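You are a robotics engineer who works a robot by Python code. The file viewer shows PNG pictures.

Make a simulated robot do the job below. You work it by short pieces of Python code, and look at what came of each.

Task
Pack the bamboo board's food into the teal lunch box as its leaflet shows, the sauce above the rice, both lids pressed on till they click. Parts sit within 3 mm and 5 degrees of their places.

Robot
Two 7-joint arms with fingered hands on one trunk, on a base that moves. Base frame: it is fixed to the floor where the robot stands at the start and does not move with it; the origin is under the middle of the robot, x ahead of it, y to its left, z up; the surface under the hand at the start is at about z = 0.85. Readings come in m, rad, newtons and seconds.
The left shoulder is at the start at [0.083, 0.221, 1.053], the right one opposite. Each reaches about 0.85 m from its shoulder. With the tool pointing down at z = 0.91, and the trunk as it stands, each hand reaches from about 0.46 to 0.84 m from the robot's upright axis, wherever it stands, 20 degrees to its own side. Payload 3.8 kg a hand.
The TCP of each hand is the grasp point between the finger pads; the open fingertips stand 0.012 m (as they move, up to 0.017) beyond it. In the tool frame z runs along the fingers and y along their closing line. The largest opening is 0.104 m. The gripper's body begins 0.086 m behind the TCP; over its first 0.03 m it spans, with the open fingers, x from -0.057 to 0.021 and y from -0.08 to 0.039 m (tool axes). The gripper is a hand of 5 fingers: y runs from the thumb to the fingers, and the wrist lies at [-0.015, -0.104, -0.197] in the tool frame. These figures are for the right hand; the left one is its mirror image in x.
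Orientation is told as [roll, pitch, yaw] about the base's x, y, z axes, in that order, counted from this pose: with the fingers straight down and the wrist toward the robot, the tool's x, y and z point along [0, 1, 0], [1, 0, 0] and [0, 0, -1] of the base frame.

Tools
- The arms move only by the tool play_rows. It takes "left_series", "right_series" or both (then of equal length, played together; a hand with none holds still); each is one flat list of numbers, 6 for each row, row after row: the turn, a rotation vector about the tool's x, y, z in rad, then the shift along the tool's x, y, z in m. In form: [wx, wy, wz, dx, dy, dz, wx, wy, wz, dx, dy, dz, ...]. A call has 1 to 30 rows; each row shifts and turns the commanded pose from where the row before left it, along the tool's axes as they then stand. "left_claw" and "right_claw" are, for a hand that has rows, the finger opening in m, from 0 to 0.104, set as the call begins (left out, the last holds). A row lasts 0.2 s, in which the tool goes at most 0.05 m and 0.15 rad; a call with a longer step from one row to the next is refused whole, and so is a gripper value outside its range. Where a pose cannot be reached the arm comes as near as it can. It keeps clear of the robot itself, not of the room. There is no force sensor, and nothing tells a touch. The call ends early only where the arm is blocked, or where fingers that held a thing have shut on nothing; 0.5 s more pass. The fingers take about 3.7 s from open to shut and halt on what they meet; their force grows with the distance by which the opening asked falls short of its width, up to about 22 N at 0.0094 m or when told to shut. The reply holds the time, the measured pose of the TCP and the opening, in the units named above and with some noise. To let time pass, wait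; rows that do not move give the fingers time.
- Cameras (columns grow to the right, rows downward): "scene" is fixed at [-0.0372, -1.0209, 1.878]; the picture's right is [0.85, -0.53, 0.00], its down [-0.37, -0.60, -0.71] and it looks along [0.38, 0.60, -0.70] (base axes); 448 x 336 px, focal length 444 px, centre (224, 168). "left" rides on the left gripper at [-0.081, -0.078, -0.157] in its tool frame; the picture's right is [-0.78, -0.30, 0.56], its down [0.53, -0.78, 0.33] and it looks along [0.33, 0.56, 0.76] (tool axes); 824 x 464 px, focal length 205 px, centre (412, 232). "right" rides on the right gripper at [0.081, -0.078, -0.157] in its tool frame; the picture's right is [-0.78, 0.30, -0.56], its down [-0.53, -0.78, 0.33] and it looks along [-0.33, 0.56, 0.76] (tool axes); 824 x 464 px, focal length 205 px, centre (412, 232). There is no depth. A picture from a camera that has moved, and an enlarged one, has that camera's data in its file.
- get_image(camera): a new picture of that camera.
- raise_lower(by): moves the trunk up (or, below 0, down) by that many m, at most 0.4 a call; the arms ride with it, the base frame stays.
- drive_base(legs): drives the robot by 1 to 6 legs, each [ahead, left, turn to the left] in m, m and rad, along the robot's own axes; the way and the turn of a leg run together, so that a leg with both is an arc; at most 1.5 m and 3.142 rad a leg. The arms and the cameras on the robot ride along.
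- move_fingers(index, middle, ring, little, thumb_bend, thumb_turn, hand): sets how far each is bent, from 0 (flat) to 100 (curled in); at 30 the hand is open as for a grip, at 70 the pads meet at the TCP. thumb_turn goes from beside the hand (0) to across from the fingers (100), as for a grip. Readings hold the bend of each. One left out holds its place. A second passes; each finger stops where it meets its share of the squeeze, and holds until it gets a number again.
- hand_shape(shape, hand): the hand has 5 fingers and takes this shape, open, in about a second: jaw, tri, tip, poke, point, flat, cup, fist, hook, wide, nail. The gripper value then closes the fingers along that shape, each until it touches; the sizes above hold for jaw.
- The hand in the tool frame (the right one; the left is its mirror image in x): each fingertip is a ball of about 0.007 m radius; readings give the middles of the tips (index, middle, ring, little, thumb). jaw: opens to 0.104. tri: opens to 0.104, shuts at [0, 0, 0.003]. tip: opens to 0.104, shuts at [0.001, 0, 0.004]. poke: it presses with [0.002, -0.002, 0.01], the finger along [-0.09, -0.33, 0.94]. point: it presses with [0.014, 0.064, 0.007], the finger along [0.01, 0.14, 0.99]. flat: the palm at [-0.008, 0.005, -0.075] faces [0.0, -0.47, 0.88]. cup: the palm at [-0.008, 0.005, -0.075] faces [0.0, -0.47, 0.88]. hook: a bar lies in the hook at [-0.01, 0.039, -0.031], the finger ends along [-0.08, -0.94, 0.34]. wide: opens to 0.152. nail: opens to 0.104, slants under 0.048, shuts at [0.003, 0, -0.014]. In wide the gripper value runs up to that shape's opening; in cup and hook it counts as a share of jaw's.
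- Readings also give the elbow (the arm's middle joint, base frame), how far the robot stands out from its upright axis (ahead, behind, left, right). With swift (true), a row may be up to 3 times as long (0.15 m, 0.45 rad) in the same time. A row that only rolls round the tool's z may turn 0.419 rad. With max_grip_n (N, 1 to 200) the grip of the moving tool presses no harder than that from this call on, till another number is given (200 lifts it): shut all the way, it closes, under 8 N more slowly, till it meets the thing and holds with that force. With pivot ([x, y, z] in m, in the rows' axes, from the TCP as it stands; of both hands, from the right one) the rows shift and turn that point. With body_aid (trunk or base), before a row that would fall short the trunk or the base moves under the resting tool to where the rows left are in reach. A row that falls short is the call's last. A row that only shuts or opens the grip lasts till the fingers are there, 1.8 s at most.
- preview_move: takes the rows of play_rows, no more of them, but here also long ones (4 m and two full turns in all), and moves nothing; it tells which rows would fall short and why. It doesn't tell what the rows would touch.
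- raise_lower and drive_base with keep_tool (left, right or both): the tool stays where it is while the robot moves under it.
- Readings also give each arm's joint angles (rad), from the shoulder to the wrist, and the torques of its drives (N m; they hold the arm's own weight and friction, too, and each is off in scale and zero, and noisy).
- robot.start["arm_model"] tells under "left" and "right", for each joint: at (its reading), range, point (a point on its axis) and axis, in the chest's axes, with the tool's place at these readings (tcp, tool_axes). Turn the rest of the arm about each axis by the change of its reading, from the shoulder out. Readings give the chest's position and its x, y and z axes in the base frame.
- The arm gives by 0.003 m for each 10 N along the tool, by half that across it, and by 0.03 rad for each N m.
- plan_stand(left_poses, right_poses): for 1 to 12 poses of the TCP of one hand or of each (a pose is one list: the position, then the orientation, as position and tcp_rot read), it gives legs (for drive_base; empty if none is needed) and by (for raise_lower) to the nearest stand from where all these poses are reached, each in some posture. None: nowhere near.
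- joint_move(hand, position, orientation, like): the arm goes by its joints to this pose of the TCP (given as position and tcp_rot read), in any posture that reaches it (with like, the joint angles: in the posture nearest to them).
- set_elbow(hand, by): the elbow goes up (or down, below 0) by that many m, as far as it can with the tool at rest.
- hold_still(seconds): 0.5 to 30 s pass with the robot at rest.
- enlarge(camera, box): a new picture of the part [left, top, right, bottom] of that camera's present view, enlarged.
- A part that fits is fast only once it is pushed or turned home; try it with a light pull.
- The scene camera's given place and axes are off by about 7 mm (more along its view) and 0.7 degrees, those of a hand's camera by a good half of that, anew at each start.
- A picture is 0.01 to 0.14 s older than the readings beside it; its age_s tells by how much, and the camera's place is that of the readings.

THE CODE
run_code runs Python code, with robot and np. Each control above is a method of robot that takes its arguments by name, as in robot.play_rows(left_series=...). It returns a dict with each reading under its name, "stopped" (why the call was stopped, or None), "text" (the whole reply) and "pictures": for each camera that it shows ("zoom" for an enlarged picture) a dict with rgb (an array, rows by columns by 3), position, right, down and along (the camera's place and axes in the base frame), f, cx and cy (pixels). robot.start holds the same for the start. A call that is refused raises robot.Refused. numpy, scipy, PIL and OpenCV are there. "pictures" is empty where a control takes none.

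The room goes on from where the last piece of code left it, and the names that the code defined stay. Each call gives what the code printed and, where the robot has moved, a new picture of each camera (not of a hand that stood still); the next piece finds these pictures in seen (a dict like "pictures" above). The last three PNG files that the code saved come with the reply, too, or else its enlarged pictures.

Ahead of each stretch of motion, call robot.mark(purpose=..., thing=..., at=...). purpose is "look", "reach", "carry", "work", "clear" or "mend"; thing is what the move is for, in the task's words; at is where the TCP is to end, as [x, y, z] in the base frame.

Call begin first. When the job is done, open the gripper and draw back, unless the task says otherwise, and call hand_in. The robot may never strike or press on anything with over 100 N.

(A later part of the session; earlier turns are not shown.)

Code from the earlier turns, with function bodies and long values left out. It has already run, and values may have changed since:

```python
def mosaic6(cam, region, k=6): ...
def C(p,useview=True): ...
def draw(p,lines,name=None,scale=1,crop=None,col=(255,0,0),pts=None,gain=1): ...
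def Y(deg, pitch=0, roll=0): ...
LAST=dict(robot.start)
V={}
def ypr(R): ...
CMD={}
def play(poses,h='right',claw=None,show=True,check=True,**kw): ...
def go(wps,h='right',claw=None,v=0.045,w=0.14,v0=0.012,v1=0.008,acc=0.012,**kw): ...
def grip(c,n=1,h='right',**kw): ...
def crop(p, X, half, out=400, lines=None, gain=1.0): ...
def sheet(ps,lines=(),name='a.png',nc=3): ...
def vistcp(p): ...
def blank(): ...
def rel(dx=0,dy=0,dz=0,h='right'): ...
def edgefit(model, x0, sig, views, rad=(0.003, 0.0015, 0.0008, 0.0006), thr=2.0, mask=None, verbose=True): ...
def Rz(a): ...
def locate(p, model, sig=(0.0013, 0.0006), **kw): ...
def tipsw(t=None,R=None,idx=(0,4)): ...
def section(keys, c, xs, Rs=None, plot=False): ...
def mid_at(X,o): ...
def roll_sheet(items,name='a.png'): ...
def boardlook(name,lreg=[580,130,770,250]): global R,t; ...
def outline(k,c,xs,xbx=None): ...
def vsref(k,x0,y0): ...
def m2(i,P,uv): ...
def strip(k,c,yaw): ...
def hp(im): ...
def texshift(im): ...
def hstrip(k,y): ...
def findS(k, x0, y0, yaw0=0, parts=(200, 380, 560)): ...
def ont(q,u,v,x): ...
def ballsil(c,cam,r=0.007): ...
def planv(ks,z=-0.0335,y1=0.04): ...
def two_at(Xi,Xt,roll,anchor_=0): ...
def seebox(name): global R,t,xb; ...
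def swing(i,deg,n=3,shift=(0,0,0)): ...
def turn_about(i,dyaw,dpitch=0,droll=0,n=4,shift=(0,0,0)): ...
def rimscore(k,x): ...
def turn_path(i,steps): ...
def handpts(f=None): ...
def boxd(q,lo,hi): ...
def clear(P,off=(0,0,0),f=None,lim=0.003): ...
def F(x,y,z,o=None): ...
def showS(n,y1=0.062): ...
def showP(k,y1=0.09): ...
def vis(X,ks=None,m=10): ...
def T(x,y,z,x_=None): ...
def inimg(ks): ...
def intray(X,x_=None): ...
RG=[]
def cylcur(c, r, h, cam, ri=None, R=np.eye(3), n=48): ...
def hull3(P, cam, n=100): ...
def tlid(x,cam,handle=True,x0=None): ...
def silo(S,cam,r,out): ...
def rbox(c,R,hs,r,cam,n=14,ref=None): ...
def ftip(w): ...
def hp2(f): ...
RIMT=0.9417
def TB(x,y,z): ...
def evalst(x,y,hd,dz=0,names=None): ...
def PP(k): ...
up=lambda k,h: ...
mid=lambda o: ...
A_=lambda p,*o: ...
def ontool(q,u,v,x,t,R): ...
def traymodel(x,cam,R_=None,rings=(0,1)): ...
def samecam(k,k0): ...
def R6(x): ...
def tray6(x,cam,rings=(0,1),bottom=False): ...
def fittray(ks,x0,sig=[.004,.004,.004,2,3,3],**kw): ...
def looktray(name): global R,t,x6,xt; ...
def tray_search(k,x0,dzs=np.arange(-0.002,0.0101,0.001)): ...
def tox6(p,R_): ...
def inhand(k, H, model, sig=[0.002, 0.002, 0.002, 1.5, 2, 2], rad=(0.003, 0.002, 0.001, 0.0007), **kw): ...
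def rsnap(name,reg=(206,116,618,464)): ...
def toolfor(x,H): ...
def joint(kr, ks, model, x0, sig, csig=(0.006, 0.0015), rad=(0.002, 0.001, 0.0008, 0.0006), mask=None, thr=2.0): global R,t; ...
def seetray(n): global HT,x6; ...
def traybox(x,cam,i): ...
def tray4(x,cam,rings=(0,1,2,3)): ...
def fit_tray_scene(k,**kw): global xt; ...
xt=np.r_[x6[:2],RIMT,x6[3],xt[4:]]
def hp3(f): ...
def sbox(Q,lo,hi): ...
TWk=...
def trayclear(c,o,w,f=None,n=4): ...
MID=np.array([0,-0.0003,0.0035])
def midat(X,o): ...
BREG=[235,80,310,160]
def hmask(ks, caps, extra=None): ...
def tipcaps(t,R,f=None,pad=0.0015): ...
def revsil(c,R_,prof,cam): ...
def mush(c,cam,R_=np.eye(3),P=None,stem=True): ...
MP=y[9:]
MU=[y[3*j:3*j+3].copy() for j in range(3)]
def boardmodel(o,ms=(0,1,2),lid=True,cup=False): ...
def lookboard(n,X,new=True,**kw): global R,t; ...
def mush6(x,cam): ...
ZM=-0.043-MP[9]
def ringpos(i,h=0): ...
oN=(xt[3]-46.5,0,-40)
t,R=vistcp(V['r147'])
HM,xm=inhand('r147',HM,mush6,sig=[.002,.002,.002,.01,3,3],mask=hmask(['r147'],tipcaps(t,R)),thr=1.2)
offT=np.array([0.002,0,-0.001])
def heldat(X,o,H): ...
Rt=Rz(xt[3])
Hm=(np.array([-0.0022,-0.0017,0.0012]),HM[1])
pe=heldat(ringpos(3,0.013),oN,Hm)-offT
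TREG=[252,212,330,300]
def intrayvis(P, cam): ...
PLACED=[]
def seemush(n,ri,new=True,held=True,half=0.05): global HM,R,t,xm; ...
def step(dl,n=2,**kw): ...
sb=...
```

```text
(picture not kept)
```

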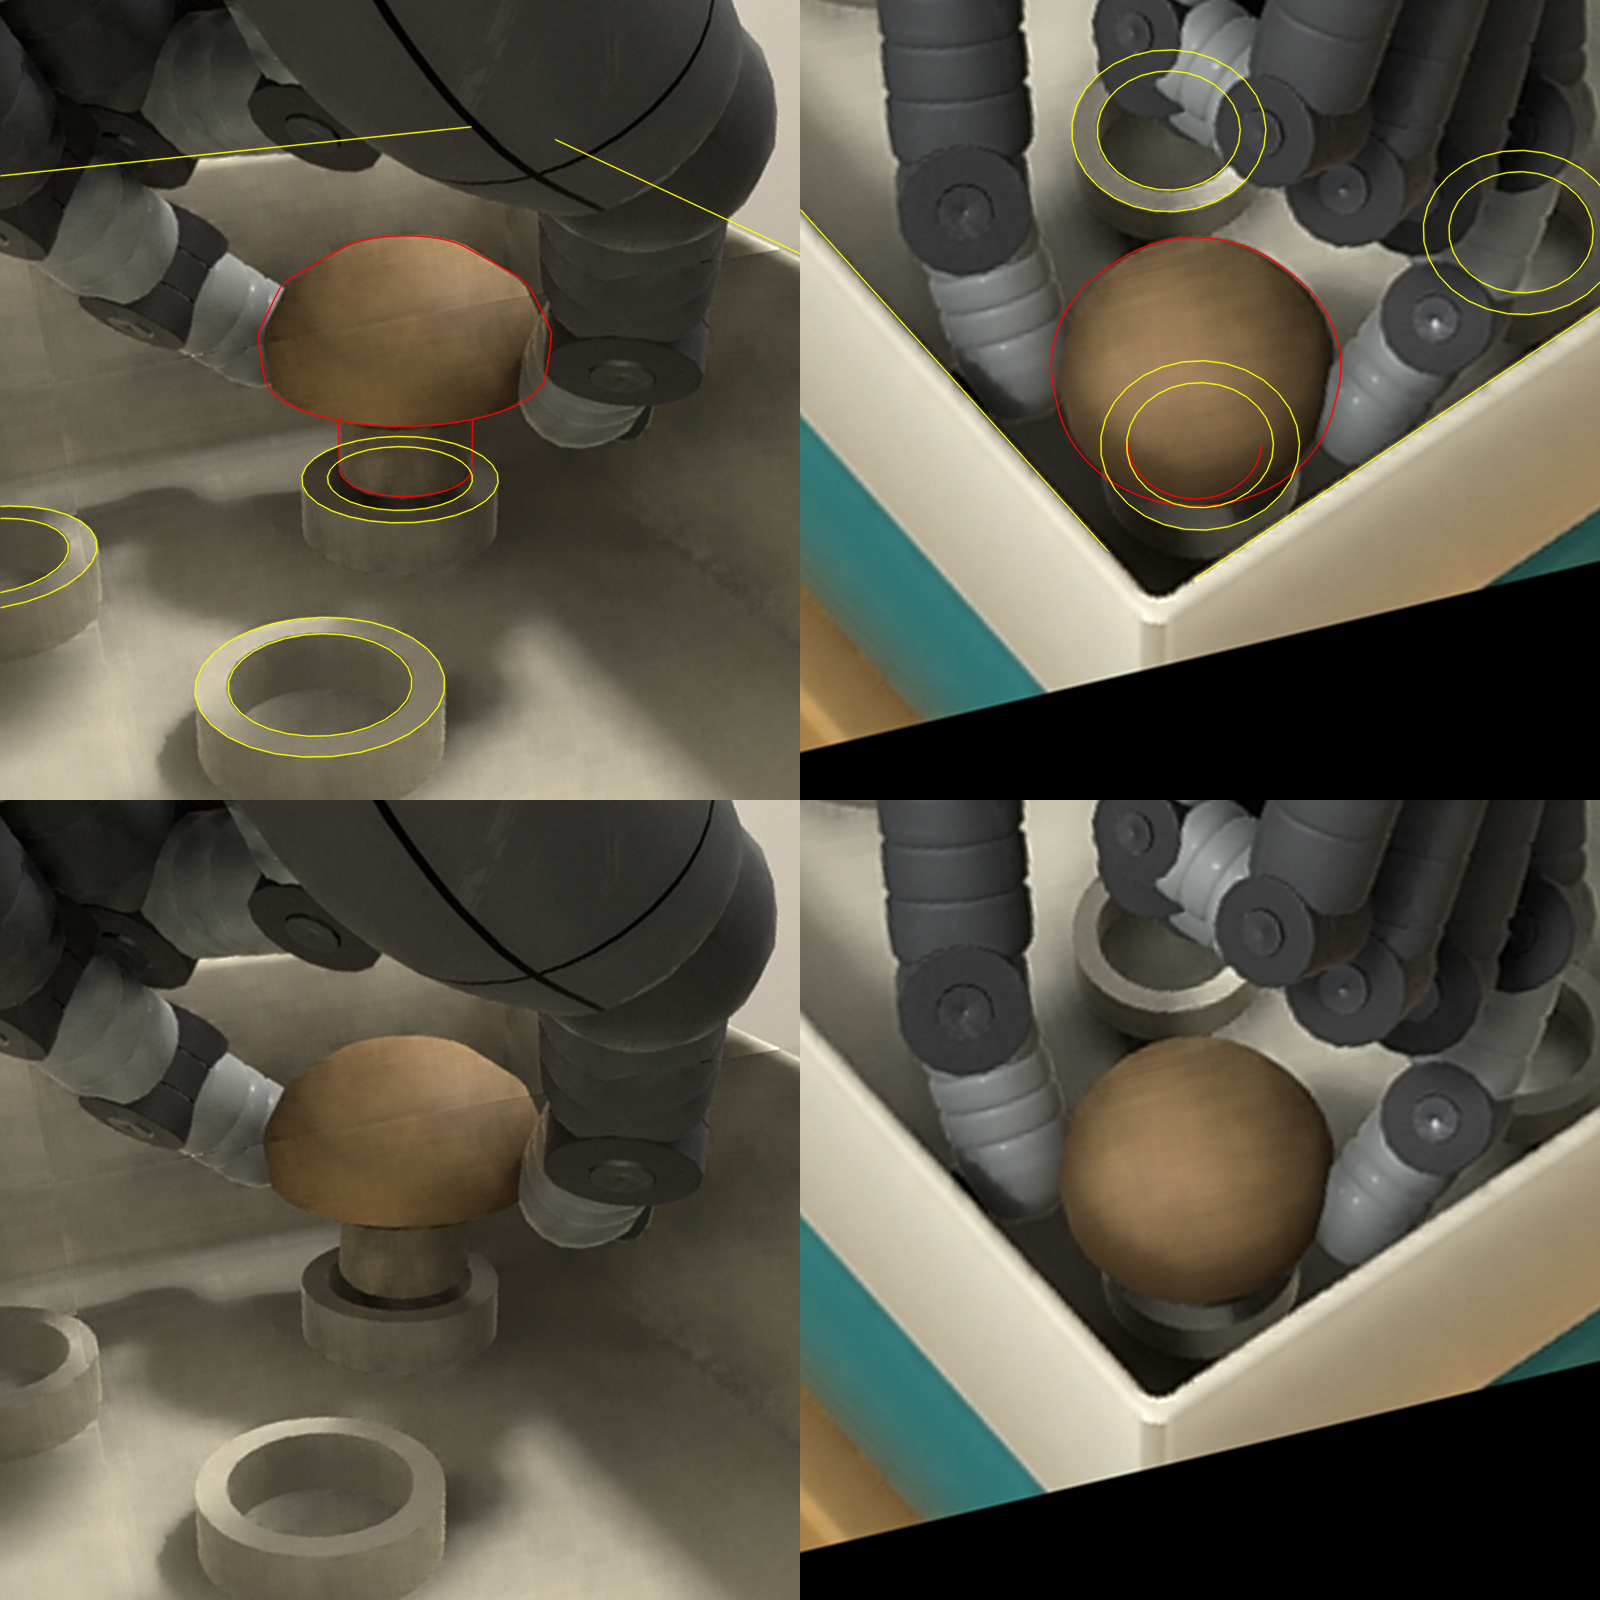

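```python
pa,Ra=CMD['right']; play([(pa+Rt@[-sb[0]*.8,-sb[1]*.8,-(sb[2]-0.0002)*s],Ra) for s in (0.15,0.4,0.7,1)])
print(LAST['right_fingertips']); sb=seemush('150',3)
```

```text
t 383.5 stopped: None | pos [0.406, -0.6151, 0.918] rpy [-39.9   0.1 -56.2] w 0.029
   q [-0.654, 0.78, 0.991, 1.47, 0.106, -1.386, 0.431] tau [-0.15, 8.79, 5.17, 1.77, -0.87, 0.31, 0.08] elbow [0.1466, -0.3194, 1.0833] base [0.0766, 0.1276, 0.347] chest [0.0639, 0.1205, 1.2421]
   rows 4 meas-cmd mm [ 0.7  0.1 -0.7] deg [-0.21  0.06  0.12]
[[0.0001, 0.0198, 0.0048], [-0.0077, -0.0023, -0.0562], [-0.0253, -0.0047, -0.0642], [-0.036, -0.0064, -0.0684], [0.0002, -0.0241, 0.0029]]
tray [ 0.4397 -0.5628  0.9417 -9.5147]
fit n [241] of [360] median mm 0.06
seen tcp [ 0.4068 -0.6149  0.9172] [-56.18   0.12 -39.71] | minus cmd [ 1.5  0.3 -1.5] [-0.18  0.12  0.29]
fit n [59, 42] of [113, 97] median mm 0.11
cap off ring mm [-0.42 -0.79  0.97] stem foot [-0.57 -0.68  0.98] tilt [0.3 0.5] in hand [-2.  -2.   0.6]
clear [('iDIPc-y', 4.4), ('tIPc-x', 5.7), ('iDIP-y', 6.5), ('imid-y', 6.9)]
at 384 s; pictures: scene, right, z.png, a.png
```

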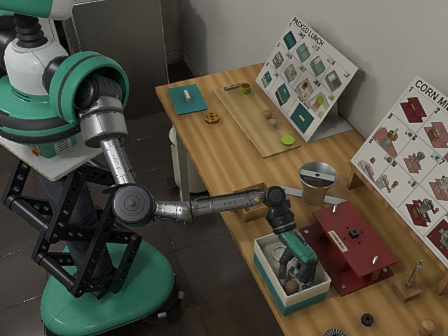

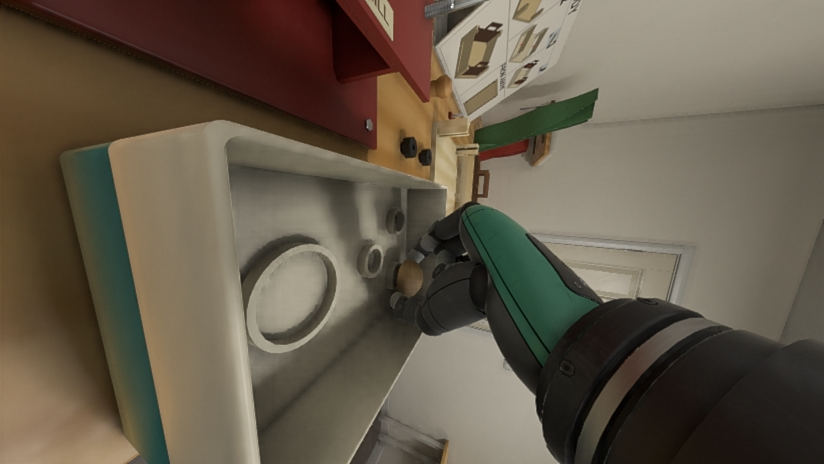

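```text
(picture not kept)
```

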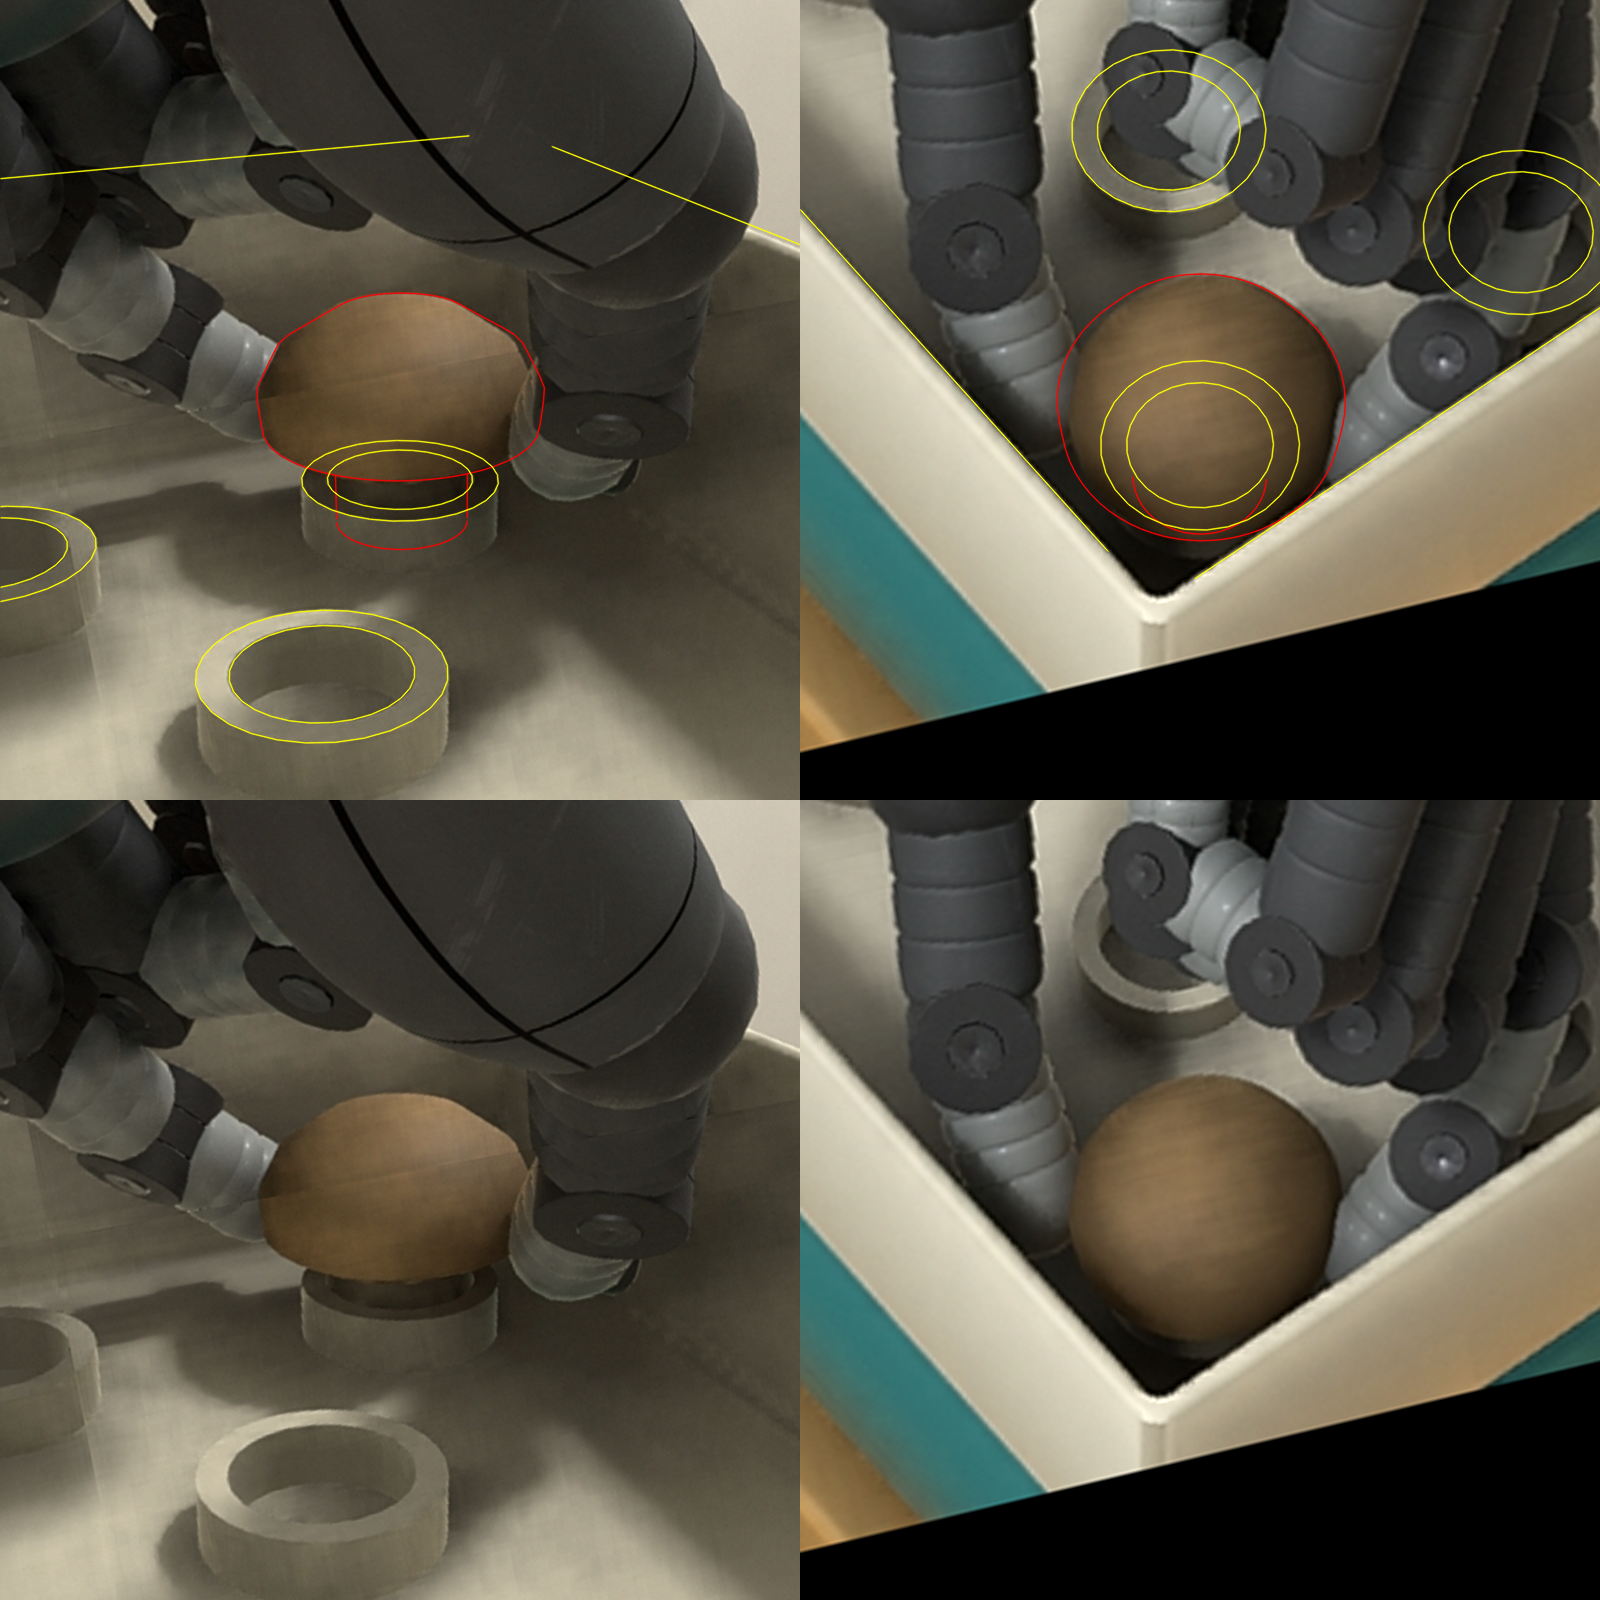

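```python
pa,Ra=CMD['right']; Rh=Rz(ypr(Ra)[0])
robot.mark(purpose='clear',thing='first mushroom',at=[float(v) for v in (pa+Rh@[0,0.02,0.055]).round(3)])
dl=Rh@[-0.0017,0.0008,0]
play([(pa+dl*s+[0,0,-0.0006],Ra) for s in (0.2,0.6,1,1)],claw=0.041); print(LAST['right_fingertips'])
sb=seemush('151',3,held=False)
```

```text
t 385.5 stopped: None | pos [0.4039, -0.6134, 0.9176] rpy [-39.9   0.1 -56.2] w 0.0407
   q [-0.656, 0.773, 0.993, 1.48, 0.105, -1.388, 0.433] tau [-0.51, 9.26, 5.37, 1.97, -0.78, 0.24, 0.06] elbow [0.1451, -0.3161, 1.0819] base [0.0766, 0.1276, 0.347] chest [0.0639, 0.1206, 1.2421]
   rows 4 meas-cmd mm [-1.1 -0.1 -0.5] deg [-0.21  0.06  0.12]
[[-0.0008, 0.0284, 0.004], [-0.0075, -0.004, -0.0463], [-0.0254, -0.0076, -0.0567], [-0.0358, -0.0078, -0.0626], [-0.0007, -0.0279, 0.0032]]
tray [ 0.4397 -0.5628  0.9417 -9.5118]
fit n [237] of [360] median mm 0.05
seen tcp [ 0.4056 -0.613   0.9166] [-56.2    0.14 -39.7 ] | minus cmd [ 0.6  0.3 -1.5] [-0.2   0.14  0.3 ]
fit n [73, 62] of [113, 97] median mm 0.04
cap off ring mm [-0.06 -1.16  0.87] stem foot [-0.12 -1.29  0.87] tilt [-0.4  0.2] in hand [-2.  -2.   0.6]
clear [('iDIPc-y', 1.1), ('tIPc-x', 1.9), ('tnail-x', 2.2), ('index-y', 2.5)]
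at 386 s; pictures: scene, right, z.png, a.png
```

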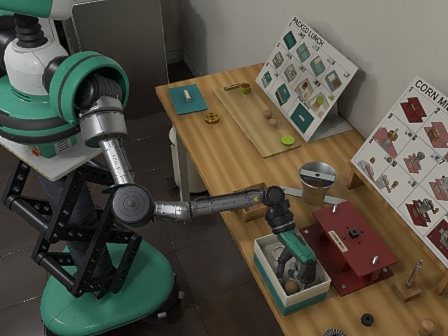

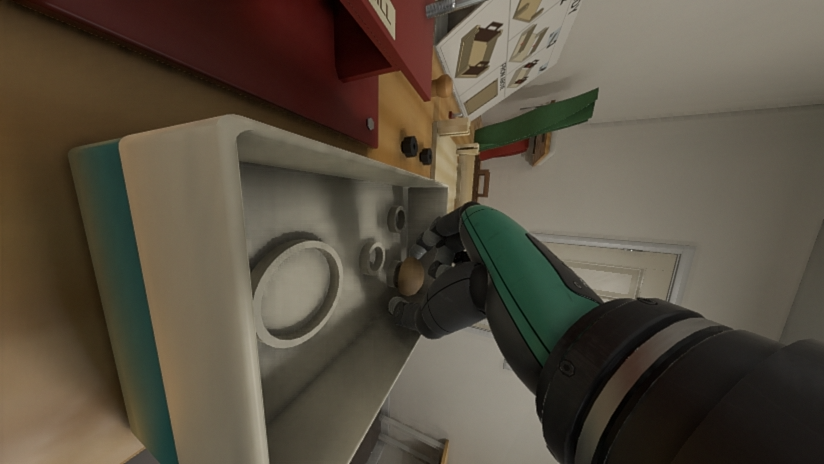

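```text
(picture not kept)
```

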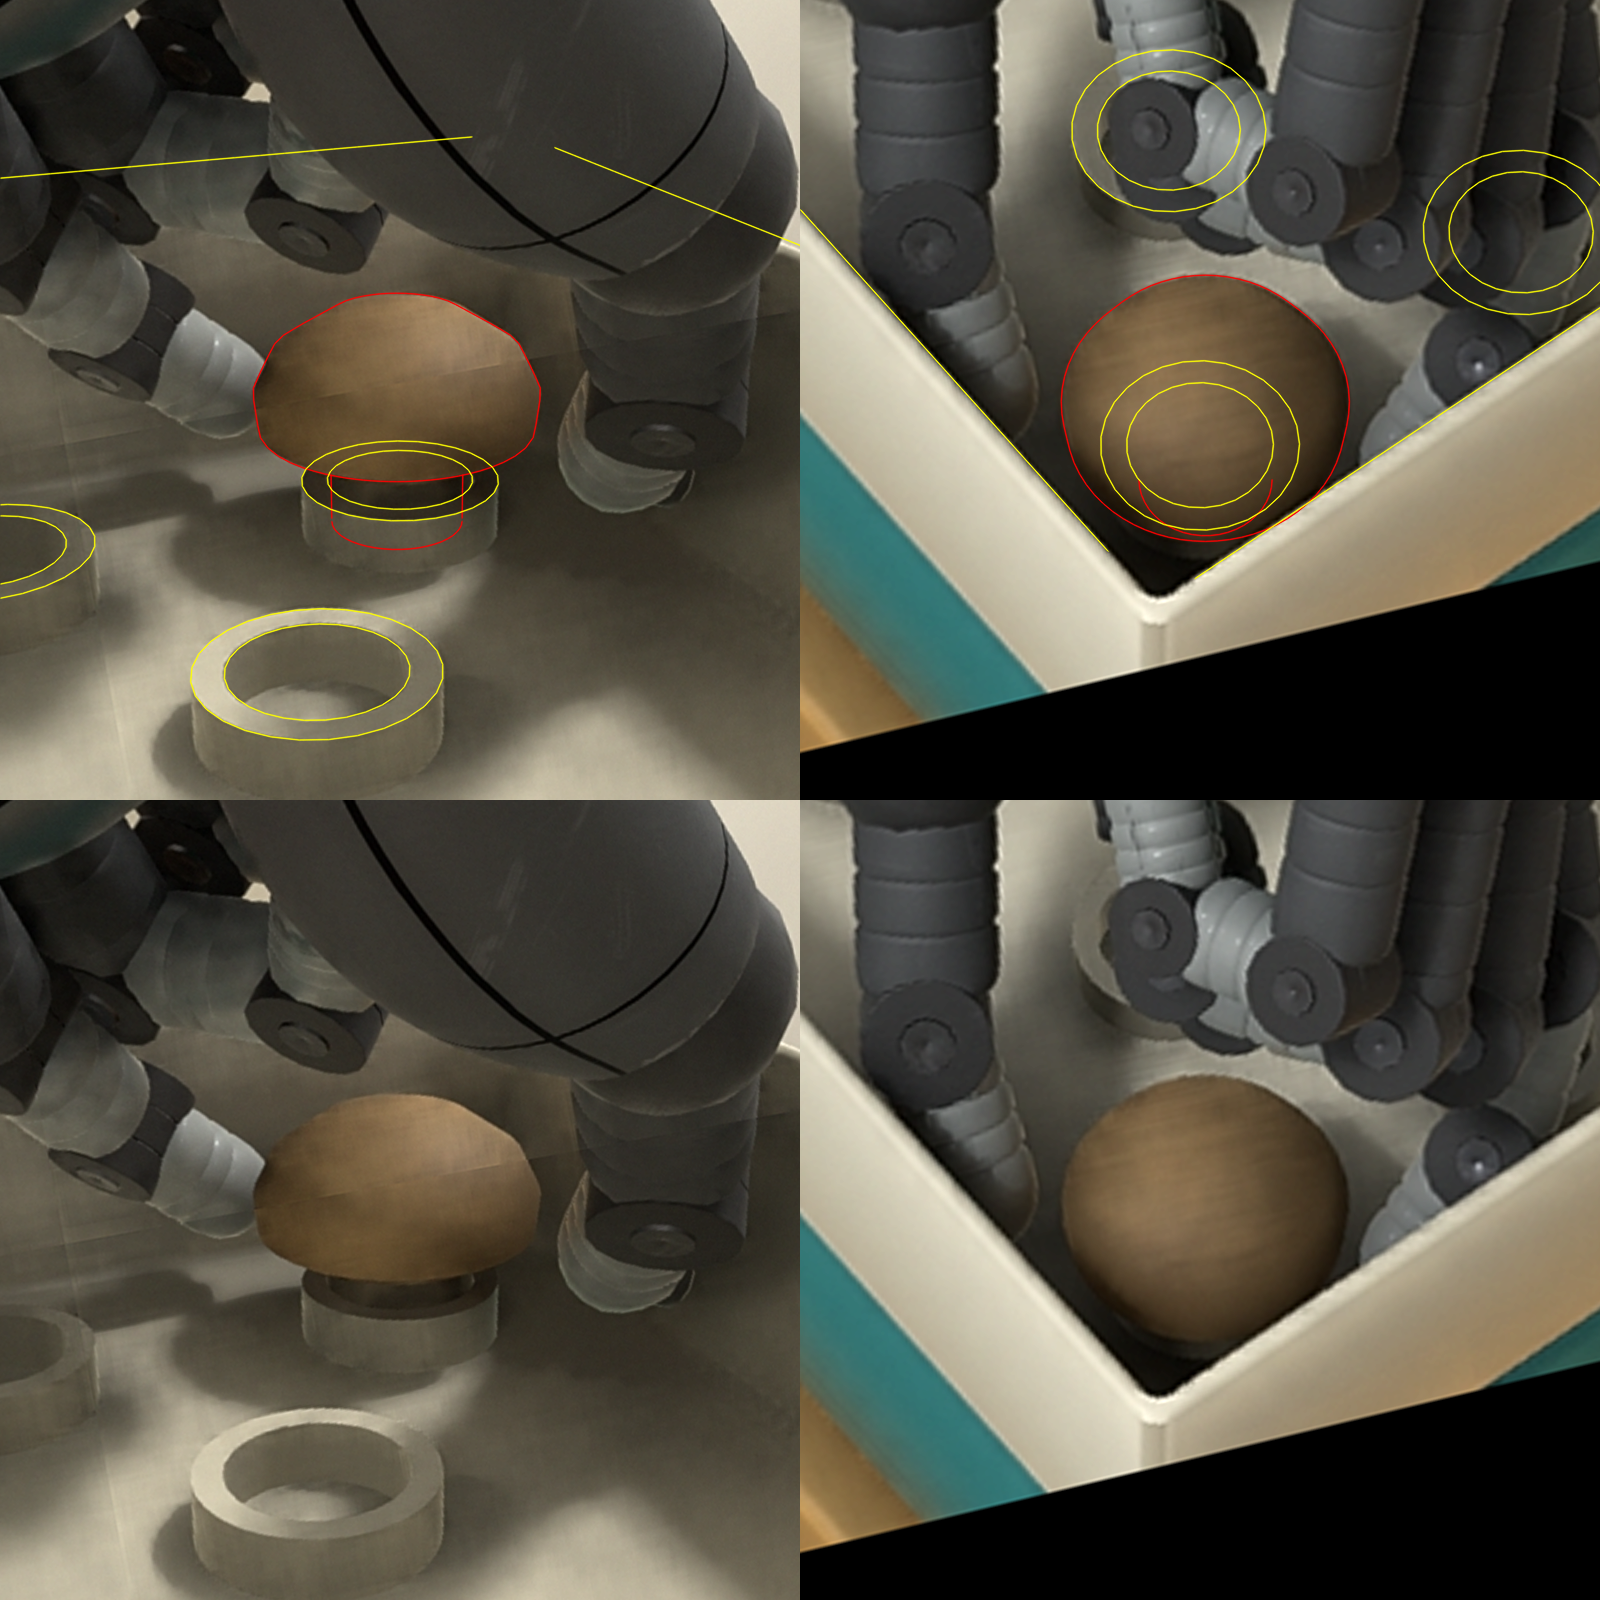

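```python
PLACED=[xm[:3].copy()]; XM={3:xm.copy()}
pa,Ra=CMD['right']; Rh=Rz(ypr(Ra)[0])
go([(pa+Rh@[0,0.011,0.018],None),(pa+Rh@[0,0.03,0.055],None)],v=0.025,v0=0.005,v1=0.02,acc=0.006)
oM=(10,0,-40); m=MU[0]+[0,0,MP[2]/2]; offB=np.array([0.003,0.0012,-0.001])
robot.mark(purpose='reach',thing='second mushroom',at=[float(v) for v in midat(m,oM).round(3)])
go([([0.47,-0.52,0.995],(-50,0,-40)),([0.62,-0.27,0.995],(-18,0,-40)),(midat(m,oM)+[-0.025,-0.03,0.06],(8,0,-40)),(midat(m,oM)+[0,0,0.017]-offB,oM)],claw=0.052,v0=0.02,v1=0.005)
print(LAST['right_fingertips'])
e=lookboard('152',m,ms=(0,1))
V['s152t']=mosaic6('scene',TREG); blank()
q=crop(V['s152t'],T(0,-0.04,-0.02),0.07,700,gain=1.5); sheet([draw(q,[mush6(XM[3],q['position']),traymodel(xt,q['position'],None,(0,1,2))])],name='b.png')
```

```text
t 386.7 stopped: None | pos [0.4296, -0.5949, 0.9722] rpy [-39.9  -0.1 -56.2] w 0.0407
   q [-0.632, 0.841, 1.04, 1.555, 0.127, -1.536, 0.384] tau [1.1, 9.62, 5.53, 1.79, -0.75, 0.25, -0.02] elbow [0.1628, -0.3287, 1.0918] base [0.0766, 0.1276, 0.347] chest [0.0641, 0.1209, 1.2422]
   rows 4 meas-cmd mm [-0.3  1.7 -0.9] deg [-0.21 -0.06  0.12]
t 391.1 stopped: None | pos [0.7886, 0.0181, 0.8946] rpy [-40.1  -0.3   9.9] w 0.0501
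   q [0.86, 0.424, -0.752, 1.145, -0.115, -1.37, 0.415] tau [21.4, 1.71, 3.62, 2.9, -0.84, 0.22, 0.09] elbow [0.4103, -0.0936, 1.0646] base [0.0766, 0.1276, 0.347] chest [0.0641, 0.1208, 1.2418]
   rows 19 meas-cmd mm [ 1.4 -0.6 -1.8] deg [-0.09 -0.29 -0.11]
[[-0.0005, 0.0323, 0.0037], [-0.0075, -0.004, -0.0463], [-0.0254, -0.0076, -0.0567], [-0.0364, -0.008, -0.0619], [0.0004, -0.035, 0.0028]]
fit n [179] of [266] median mm 0.10
seen tcp [0.7891 0.0189 0.8951] [ 10.09  -0.04 -40.  ] | minus cmd [ 2.   0.2 -1.3] [ 0.09 -0.04 -0.  ]
tips from target (hand yaw axes) [array([31.4, -1.3, 16.9]), array([-35.9,  -0.1,  16.9])] mid world [-2.1 -1.1 16.9]
at 391 s; pictures: scene, right, a.png, z.png, b.png
```

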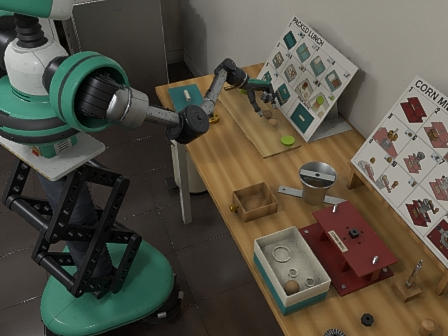

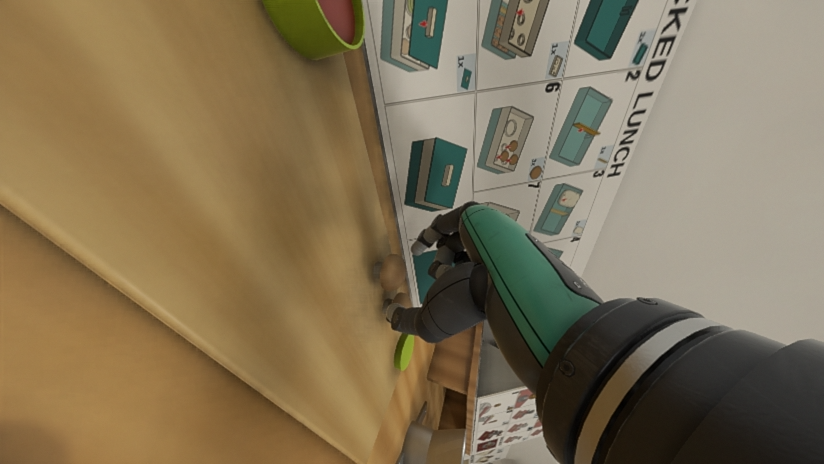

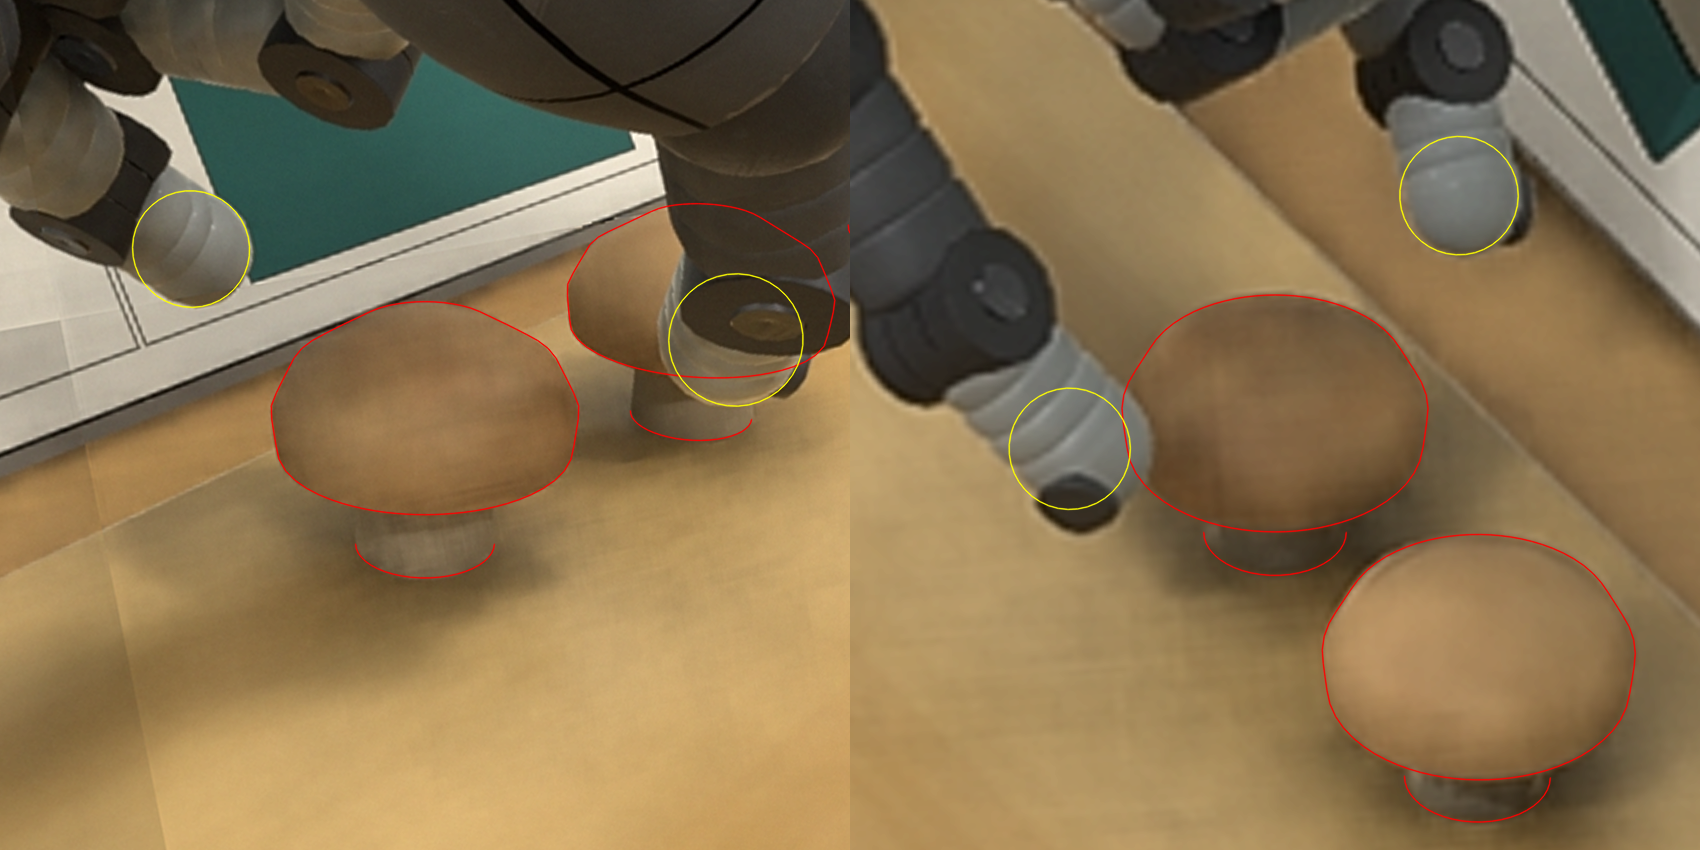

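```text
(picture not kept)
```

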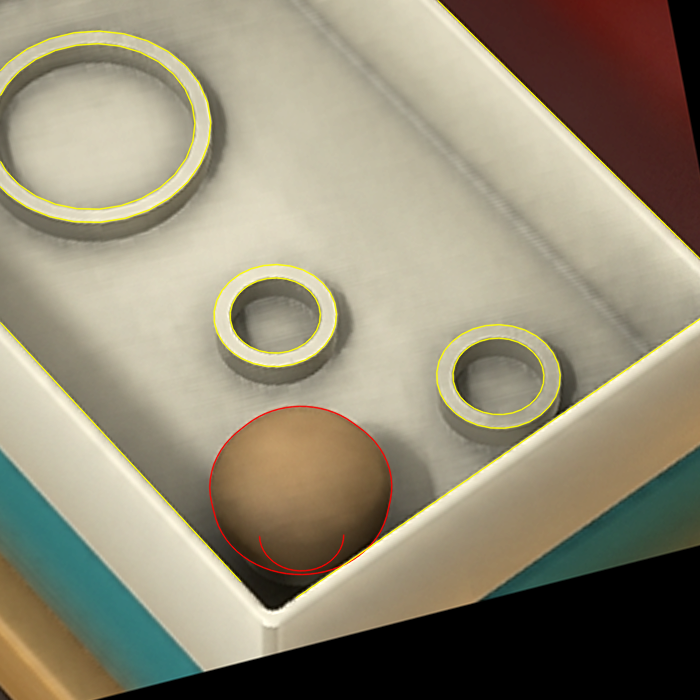

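```python
def pickmush(n,i,e,ms,bias=(0,0,0.0007)):
    global xm,HM
    m=MU[i]+[0,0,MP[2]/2]
    if e is not None: go([(CMD['right'][0]-e+bias,None)],v=0.008,v0=0.006,v1=0.003)
    e=lookboard(str(n),m,ms=ms)
    if np.abs(e).max()<0.0016:
        grip(0.0,1,max_grip_n=5)
        lookboard(str(n+1),m,ms=[j for j in ms if j!=i])
        ks=[k+str(n+1) for k in 'rs']; cams=[C(V[k])['position'] for k in ks]
        xm=edgefit(lambda x,j:mush6(x,cams[j]),np.r_[MU[i],0,0,0],[.002]*3+[.01,5,5],[V[k] for k in ks],rad=(0.003,0.0015,0.001,0.0006),mask=hmask(ks,tipcaps(t,R)),thr=1.2); print(((xm[:3]-MU[i])*1000).round(1),xm[3:].round(1))
        HM=(R.T@(xm[:3]-t),R.T@R6(xm)); print('in hand',(HM[0]*1000).round(1))
        sheet([draw(q,[mush6(xm,q['position']),[ballsil(a,q['position']) for a in tipsw(t,R)]]) for q in [crop(V[k],m,0.05,850,gain=1.5) for k in ks]],nc=2)
    return e
e=pickmush(153,0,e,(0,1),bias=(-0.0002,-0.0002,0.0007))
```

```text
t 392.1 stopped: None | pos [0.7904, 0.0198, 0.8798] rpy [-40.1  -0.3   9.9] w 0.0501
   q [0.857, 0.403, -0.759, 1.093, -0.131, -1.333, 0.438] tau [22.22, 1.15, 3.31, 2.67, -0.92, 0.25, 0.07] elbow [0.4116, -0.0919, 1.0631] base [0.0766, 0.1276, 0.347] chest [0.0641, 0.1207, 1.2418]
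   rows 3 meas-cmd mm [ 1.3  0.2 -0.4] deg [-0.09 -0.29 -0.11]
fit n [153] of [266] median mm 0.09
seen tcp [0.7903 0.0204 0.8794] [ 10.07  -0.02 -39.99] | minus cmd [ 1.2  0.8 -0.8] [ 0.07 -0.02  0.01]
tips from target (hand yaw axes) [array([32.8, -0.1,  1.2]), array([-34.5,   1.2,   1.3])] mid world [-0.9  0.4  1.2]
t 393.6 stopped: None | pos [0.7905, 0.0197, 0.88] rpy [-40.3  -0.3   9.9] w 0.033
   q [0.857, 0.403, -0.759, 1.093, -0.131, -1.333, 0.438] tau [21.62, 1.1, 3.52, 2.72, -0.81, 0.25, 0.02] elbow [0.4085, -0.09, 1.0607] base [0.0766, 0.1276, 0.347] chest [0.0641, 0.1208, 1.2418]
   rows 1 meas-cmd mm [ 1.4  0.1 -0.2] deg [-0.15 -0.34 -0.28]
   bend [58.0, 96.0, 98.0, 99.0, 58.0, 100.0] tips [[-0.0003, 0.0222, 0.0029], [-0.008, -0.0047, -0.052], [-0.025, -0.0068, -0.0601], [-0.0355, -0.0087, -0.0657], [-0.0001, -0.0233, 0.0029]]
fit n [47] of [169] median mm 0.09
seen tcp [0.7911 0.0186 0.8791] [  9.89  -0.15 -40.03] | minus cmd [ 2.  -1.  -1.1] [-0.11 -0.15 -0.03]
tips from target (hand yaw axes) [array([23.2, -1.3,  1.4]), array([-22.3,  -1.2,   1.1])] mid world [ 0.6 -1.1  1.3]
fit n [90, 73] of [113, 97] median mm 0.12
[-0.2  0.5  0.5] [-0.  -0.2  2.1]
in hand [ 0.  -1.1  0.4]
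at 394 s; pictures: scene, right, z.png, a.png
```

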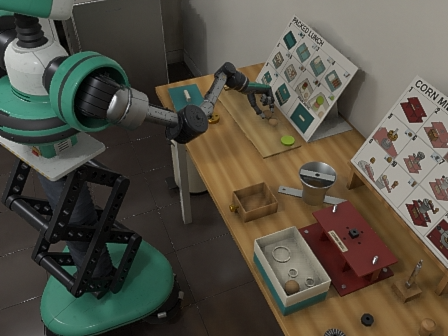

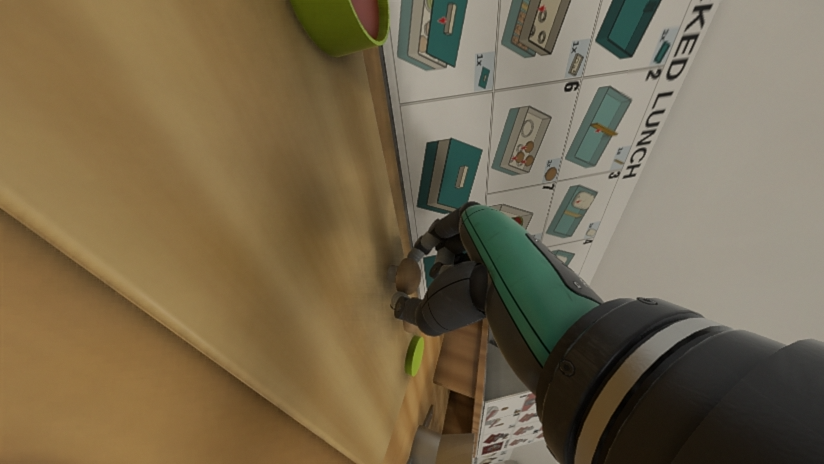

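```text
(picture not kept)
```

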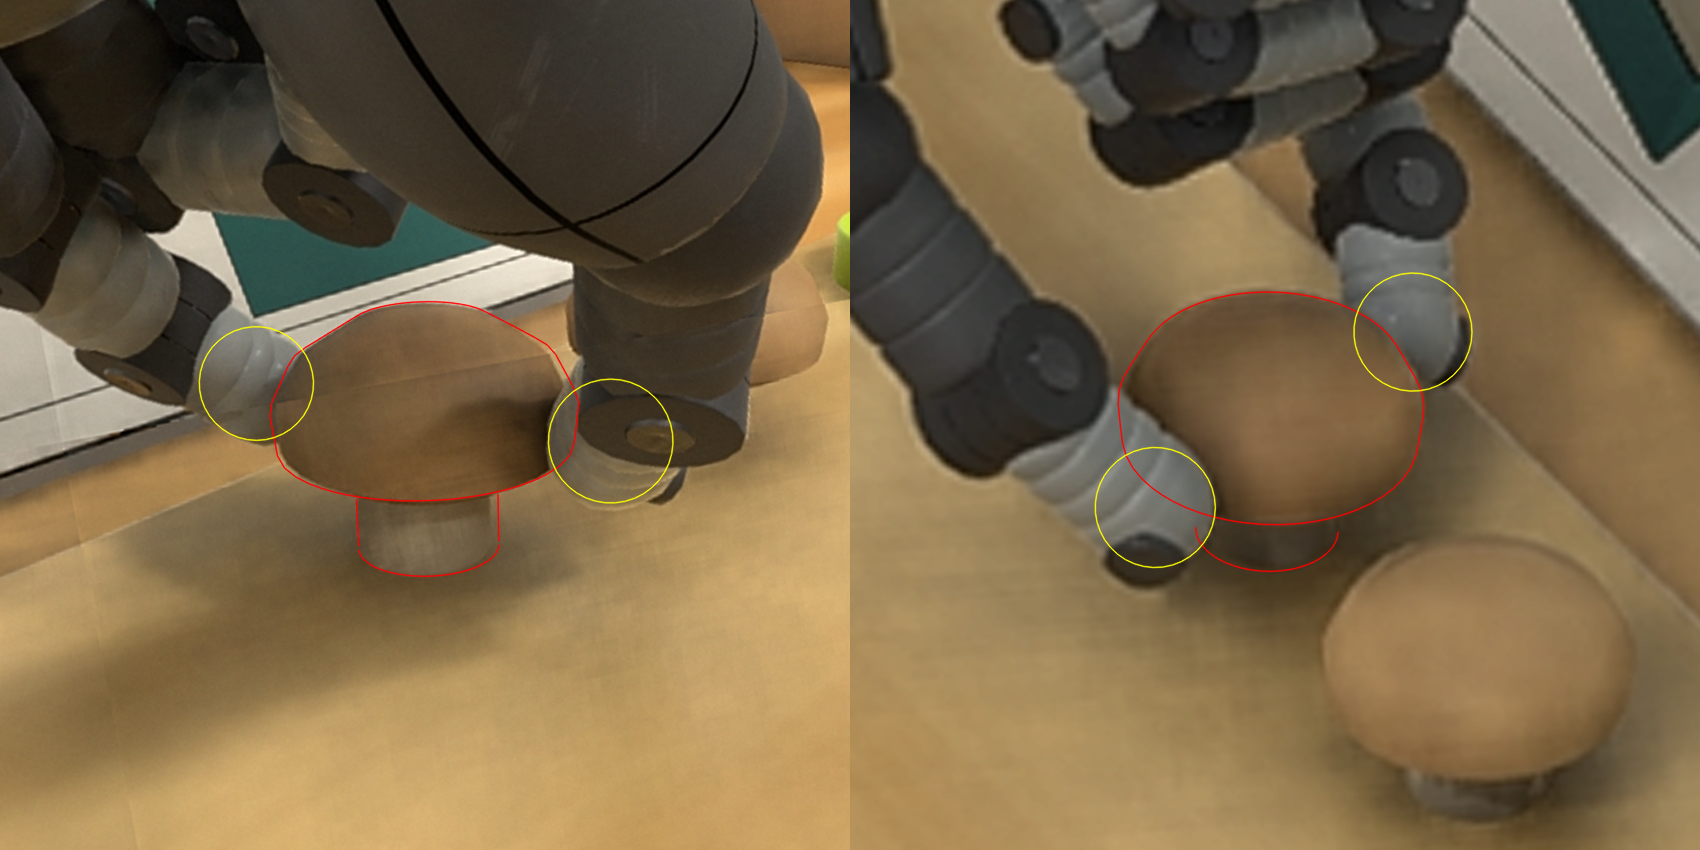

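```python
def mushd(Q,c):
    rr=np.hypot(*(Q-c)[:,:2].T); zz=(Q-c)[:,2]; pr=np.array([(0,MP[2]),(MP[1],MP[2]),(MP[0],0),(MP[3],MP[4]),(MP[5],MP[6]),(0,MP[7])]); X=np.stack([rr,zz],1); dm=np.full(len(Q),1.); ins=np.ones(len(Q),bool)
    for a,b in zip(pr[:-1],pr[1:]):
        s=np.clip((X-a)@(b-a)/((b-a)@(b-a)),0,1); dm=np.minimum(dm,np.linalg.norm(X-a-s[:,None]*(b-a),axis=1)); ins&=((b-a)[0]*(X-a)[:,1]-(b-a)[1]*(X-a)[:,0])>0
    return np.where(ins,-dm,dm)
def hp4(f):
    P=hp3(f); D={n:a for n,a,r in P}; mc=np.array([3,-42,-50])/1000
    return P+[('tpr%d'%j,D['tIP']*(1-s)+mc*s,0.009) for j,s in enumerate((0.25,0.75,1))]
def trayclear(c,o,w,f=None,n=5):
    Rr=Y(*o); P=hp4(ftip(w) if f is None else f); Q=np.array(c)+(np.array([p[1] for p in P])-MID)@Rr.T; rr=np.array([p[2] for p in P]); res={}
    for k,dd_ in [(k,sbox(Q,lo,hi)) for k,(lo,hi) in TWk.items()]+[('/M%d'%j,mushd(Q,intray(a))) for j,a in enumerate(PLACED)]:
        for p,dd in zip(P,dd_-rr): res[p[0]+k]=min(res.get(p[0]+k,1),dd)
    return [(k,round(float(v)*1000,1)) for k,v in sorted(res.items(),key=lambda a:a[1])[:n]]
for h in (0,0.003):
  for w in (0.030,0.040):
    for ya in (40,43.5,47,50,54):
        print(h,w,ya,trayclear((0.026,-0.056,-0.0255+h),(ya,0,-40),w))
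```

```text
0 0.03 40 [('tIPc/M0', -0.1), ('tIP/M0', 0.8), ('tpr0/M0', 2.6), ('iDIPc+x', 4.0), ('tmid/M0', 4.4)]
0 0.03 43.5 [('tIPc/M0', 1.4), ('tIP/M0', 2.0), ('tpr0/M0', 3.5), ('tprox/M0', 5.3), ('tIPc-y', 5.6)]
0 0.03 47 [('tIP/M0', 3.4), ('tIPc/M0', 3.5), ('tIPc-y', 3.8), ('tpr0/M0', 4.6), ('tprox/M0', 5.9)]
0 0.03 50 [('tIPc-y', 2.4), ('tIP-y', 4.3), ('tIP/M0', 4.8), ('tIPc/M0', 5.1), ('tmid-y', 5.1)]
0 0.03 54 [('tIPc-y', 0.6), ('tIP-y', 2.2), ('tmid-y', 3.6), ('tnail-y', 4.2), ('tpr0-y', 4.4)]
0 0.04 40 [('tIPc/M0', -0.2), ('tIP/M0', 0.3), ('iDIPc+x', 1.1), ('tpr0/M0', 2.3), ('tmid/M0', 2.8)]
0 0.04 43.5 [('tIP/M0', 1.6), ('tIPc/M0', 2.0), ('iDIPc+x', 2.8), ('tIPc-y', 3.4), ('tpr0/M0', 3.5)]
0 0.04 47 [('tIPc-y', 1.4), ('tnail-y', 2.4), ('tIP/M0', 3.2), ('thumb-y', 3.3), ('tmid-y', 3.3)]
0 0.04 50 [('tIPc-y', -0.1), ('tnail-y', 1.3), ('tIP-y', 1.8), ('tmid-y', 1.9), ('thumb-y', 2.3)]
0 0.04 54 [('tIPc-y', -2.1), ('tIP-y', -0.5), ('tnail-y', 0.0), ('tmid-y', 0.2), ('thumb-y', 1.1)]
0.003 0.03 40 [('tIPc/M0', 1.5), ('tIP/M0', 3.1), ('iDIPc+x', 4.0), ('tpr0/M0', 5.1), ('tmid/M0', 5.7)]
0.003 0.03 43.5 [('tIPc/M0', 3.3), ('tIP/M0', 4.2), ('tIPc-y', 5.6), ('iDIPc+x', 5.6), ('tpr0/M0', 6.0)]
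0.003 0.03 47 [('tIPc-y', 3.8), ('tIPc/M0', 5.4), ('tIP/M0', 5.4), ('tIP-y', 5.9), ('tnail-y', 6.1)]
0.003 0.03 50 [('tIPc-y', 2.4), ('tIP-y', 4.3), ('tmid-y', 5.1), ('tnail-y', 5.2), ('thumb-y', 6.1)]
0.003 0.03 54 [('tIPc-y', 0.6), ('tIP-y', 2.2), ('tmid-y', 3.6), ('tnail-y', 4.2), ('tpr0-y', 4.4)]
0.003 0.04 40 [('iDIPc+x', 1.1), ('tIPc/M0', 1.6), ('tIP/M0', 2.8), ('iDIP+x', 3.0), ('imid+x', 3.2)]
0.003 0.04 43.5 [('iDIPc+x', 2.8), ('tIPc-y', 3.4), ('tIPc/M0', 3.6), ('tnail-y', 3.7), ('tIP/M0', 3.9)]
0.003 0.04 47 [('tIPc-y', 1.4), ('tnail-y', 2.4), ('thumb-y', 3.3), ('tmid-y', 3.3), ('tIP-y', 3.5)]
0.003 0.04 50 [('tIPc-y', -0.1), ('tnail-y', 1.3), ('tIP-y', 1.8), ('tmid-y', 1.9), ('thumb-y', 2.3)]
0.003 0.04 54 [('tIPc-y', -2.1), ('tIP-y', -0.5), ('tnail-y', 0.0), ('tmid-y', 0.2), ('thumb-y', 1.1)]
at 394 s; pictures: none, as the robot has not moved
```

```python
oF=(xt[3]+45.5,0,-40)
robot.mark(purpose='carry',thing='second mushroom',at=[float(v) for v in midat(ringpos(2,0),oF).round(3)])
Hm=(np.array([-0.0012,-0.001,0.0012]),HM[1]); offT=np.array([0.002,0.0,-0.0015])
pe=heldat(ringpos(2,0.014),oF,Hm)-offT
go([(rel(0,0,0.018),None),([0.765,-0.02,0.95],(12,0,-40)),([0.58,-0.32,0.995],(24,0,-40)),([0.468,-0.565,0.988],(34,0,-40)),(pe+Rt@[-0.002,0.007,0.024],oF),(pe,oF)],v=0.04,v0=0.004,v1=0.004,acc=0.006)
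print(LAST['right_fingertips'])
sb=seemush('155',2)
```

```text
t 399.4 stopped: None | pos [0.4557, -0.6199, 0.9314] rpy [-40.    0.   35.8] w 0.0303
   q [1.649, 2.253, -2.042, 1.175, -0.379, 0.625, 0.806] tau [-5.57, -0.55, 6.41, -1.18, 0.6, -0.14, 0.08] elbow [0.1085, -0.356, 1.2212] base [0.0766, 0.1276, 0.347] chest [0.0638, 0.1204, 1.2423]
   rows 26 meas-cmd mm [ 1.9  0.3 -1.3] deg [-0.18  0.    0.01]
[[-0.0004, 0.0224, 0.0048], [-0.0075, -0.0032, -0.057], [-0.0252, -0.0051, -0.0643], [-0.0355, -0.0058, -0.0686], [-0.001, -0.0234, 0.0038]]
tray [ 0.4397 -0.5628  0.9417 -9.5148]
fit n [154] of [360] median mm 0.07
seen tcp [ 0.4548 -0.6184  0.9308] [ 35.83   0.28 -39.76] | minus cmd [ 1.1  1.8 -1.9] [-0.16  0.28  0.24]
fit n [91, 51] of [113, 97] median mm 0.07
cap off ring mm [-0.1   1.12 12.56] stem foot [-0.02  0.97 12.56] tilt [-0.5 -0.3] in hand [-1.4 -0.5  2.7]
clear [('iDIPc+x', 6.1), ('tIPc-y', 6.4), ('tnail-y', 7.3), ('tIP-y', 7.6), ('tmid-y', 7.7)]
at 399 s; pictures: scene, right, z.png, a.png
```

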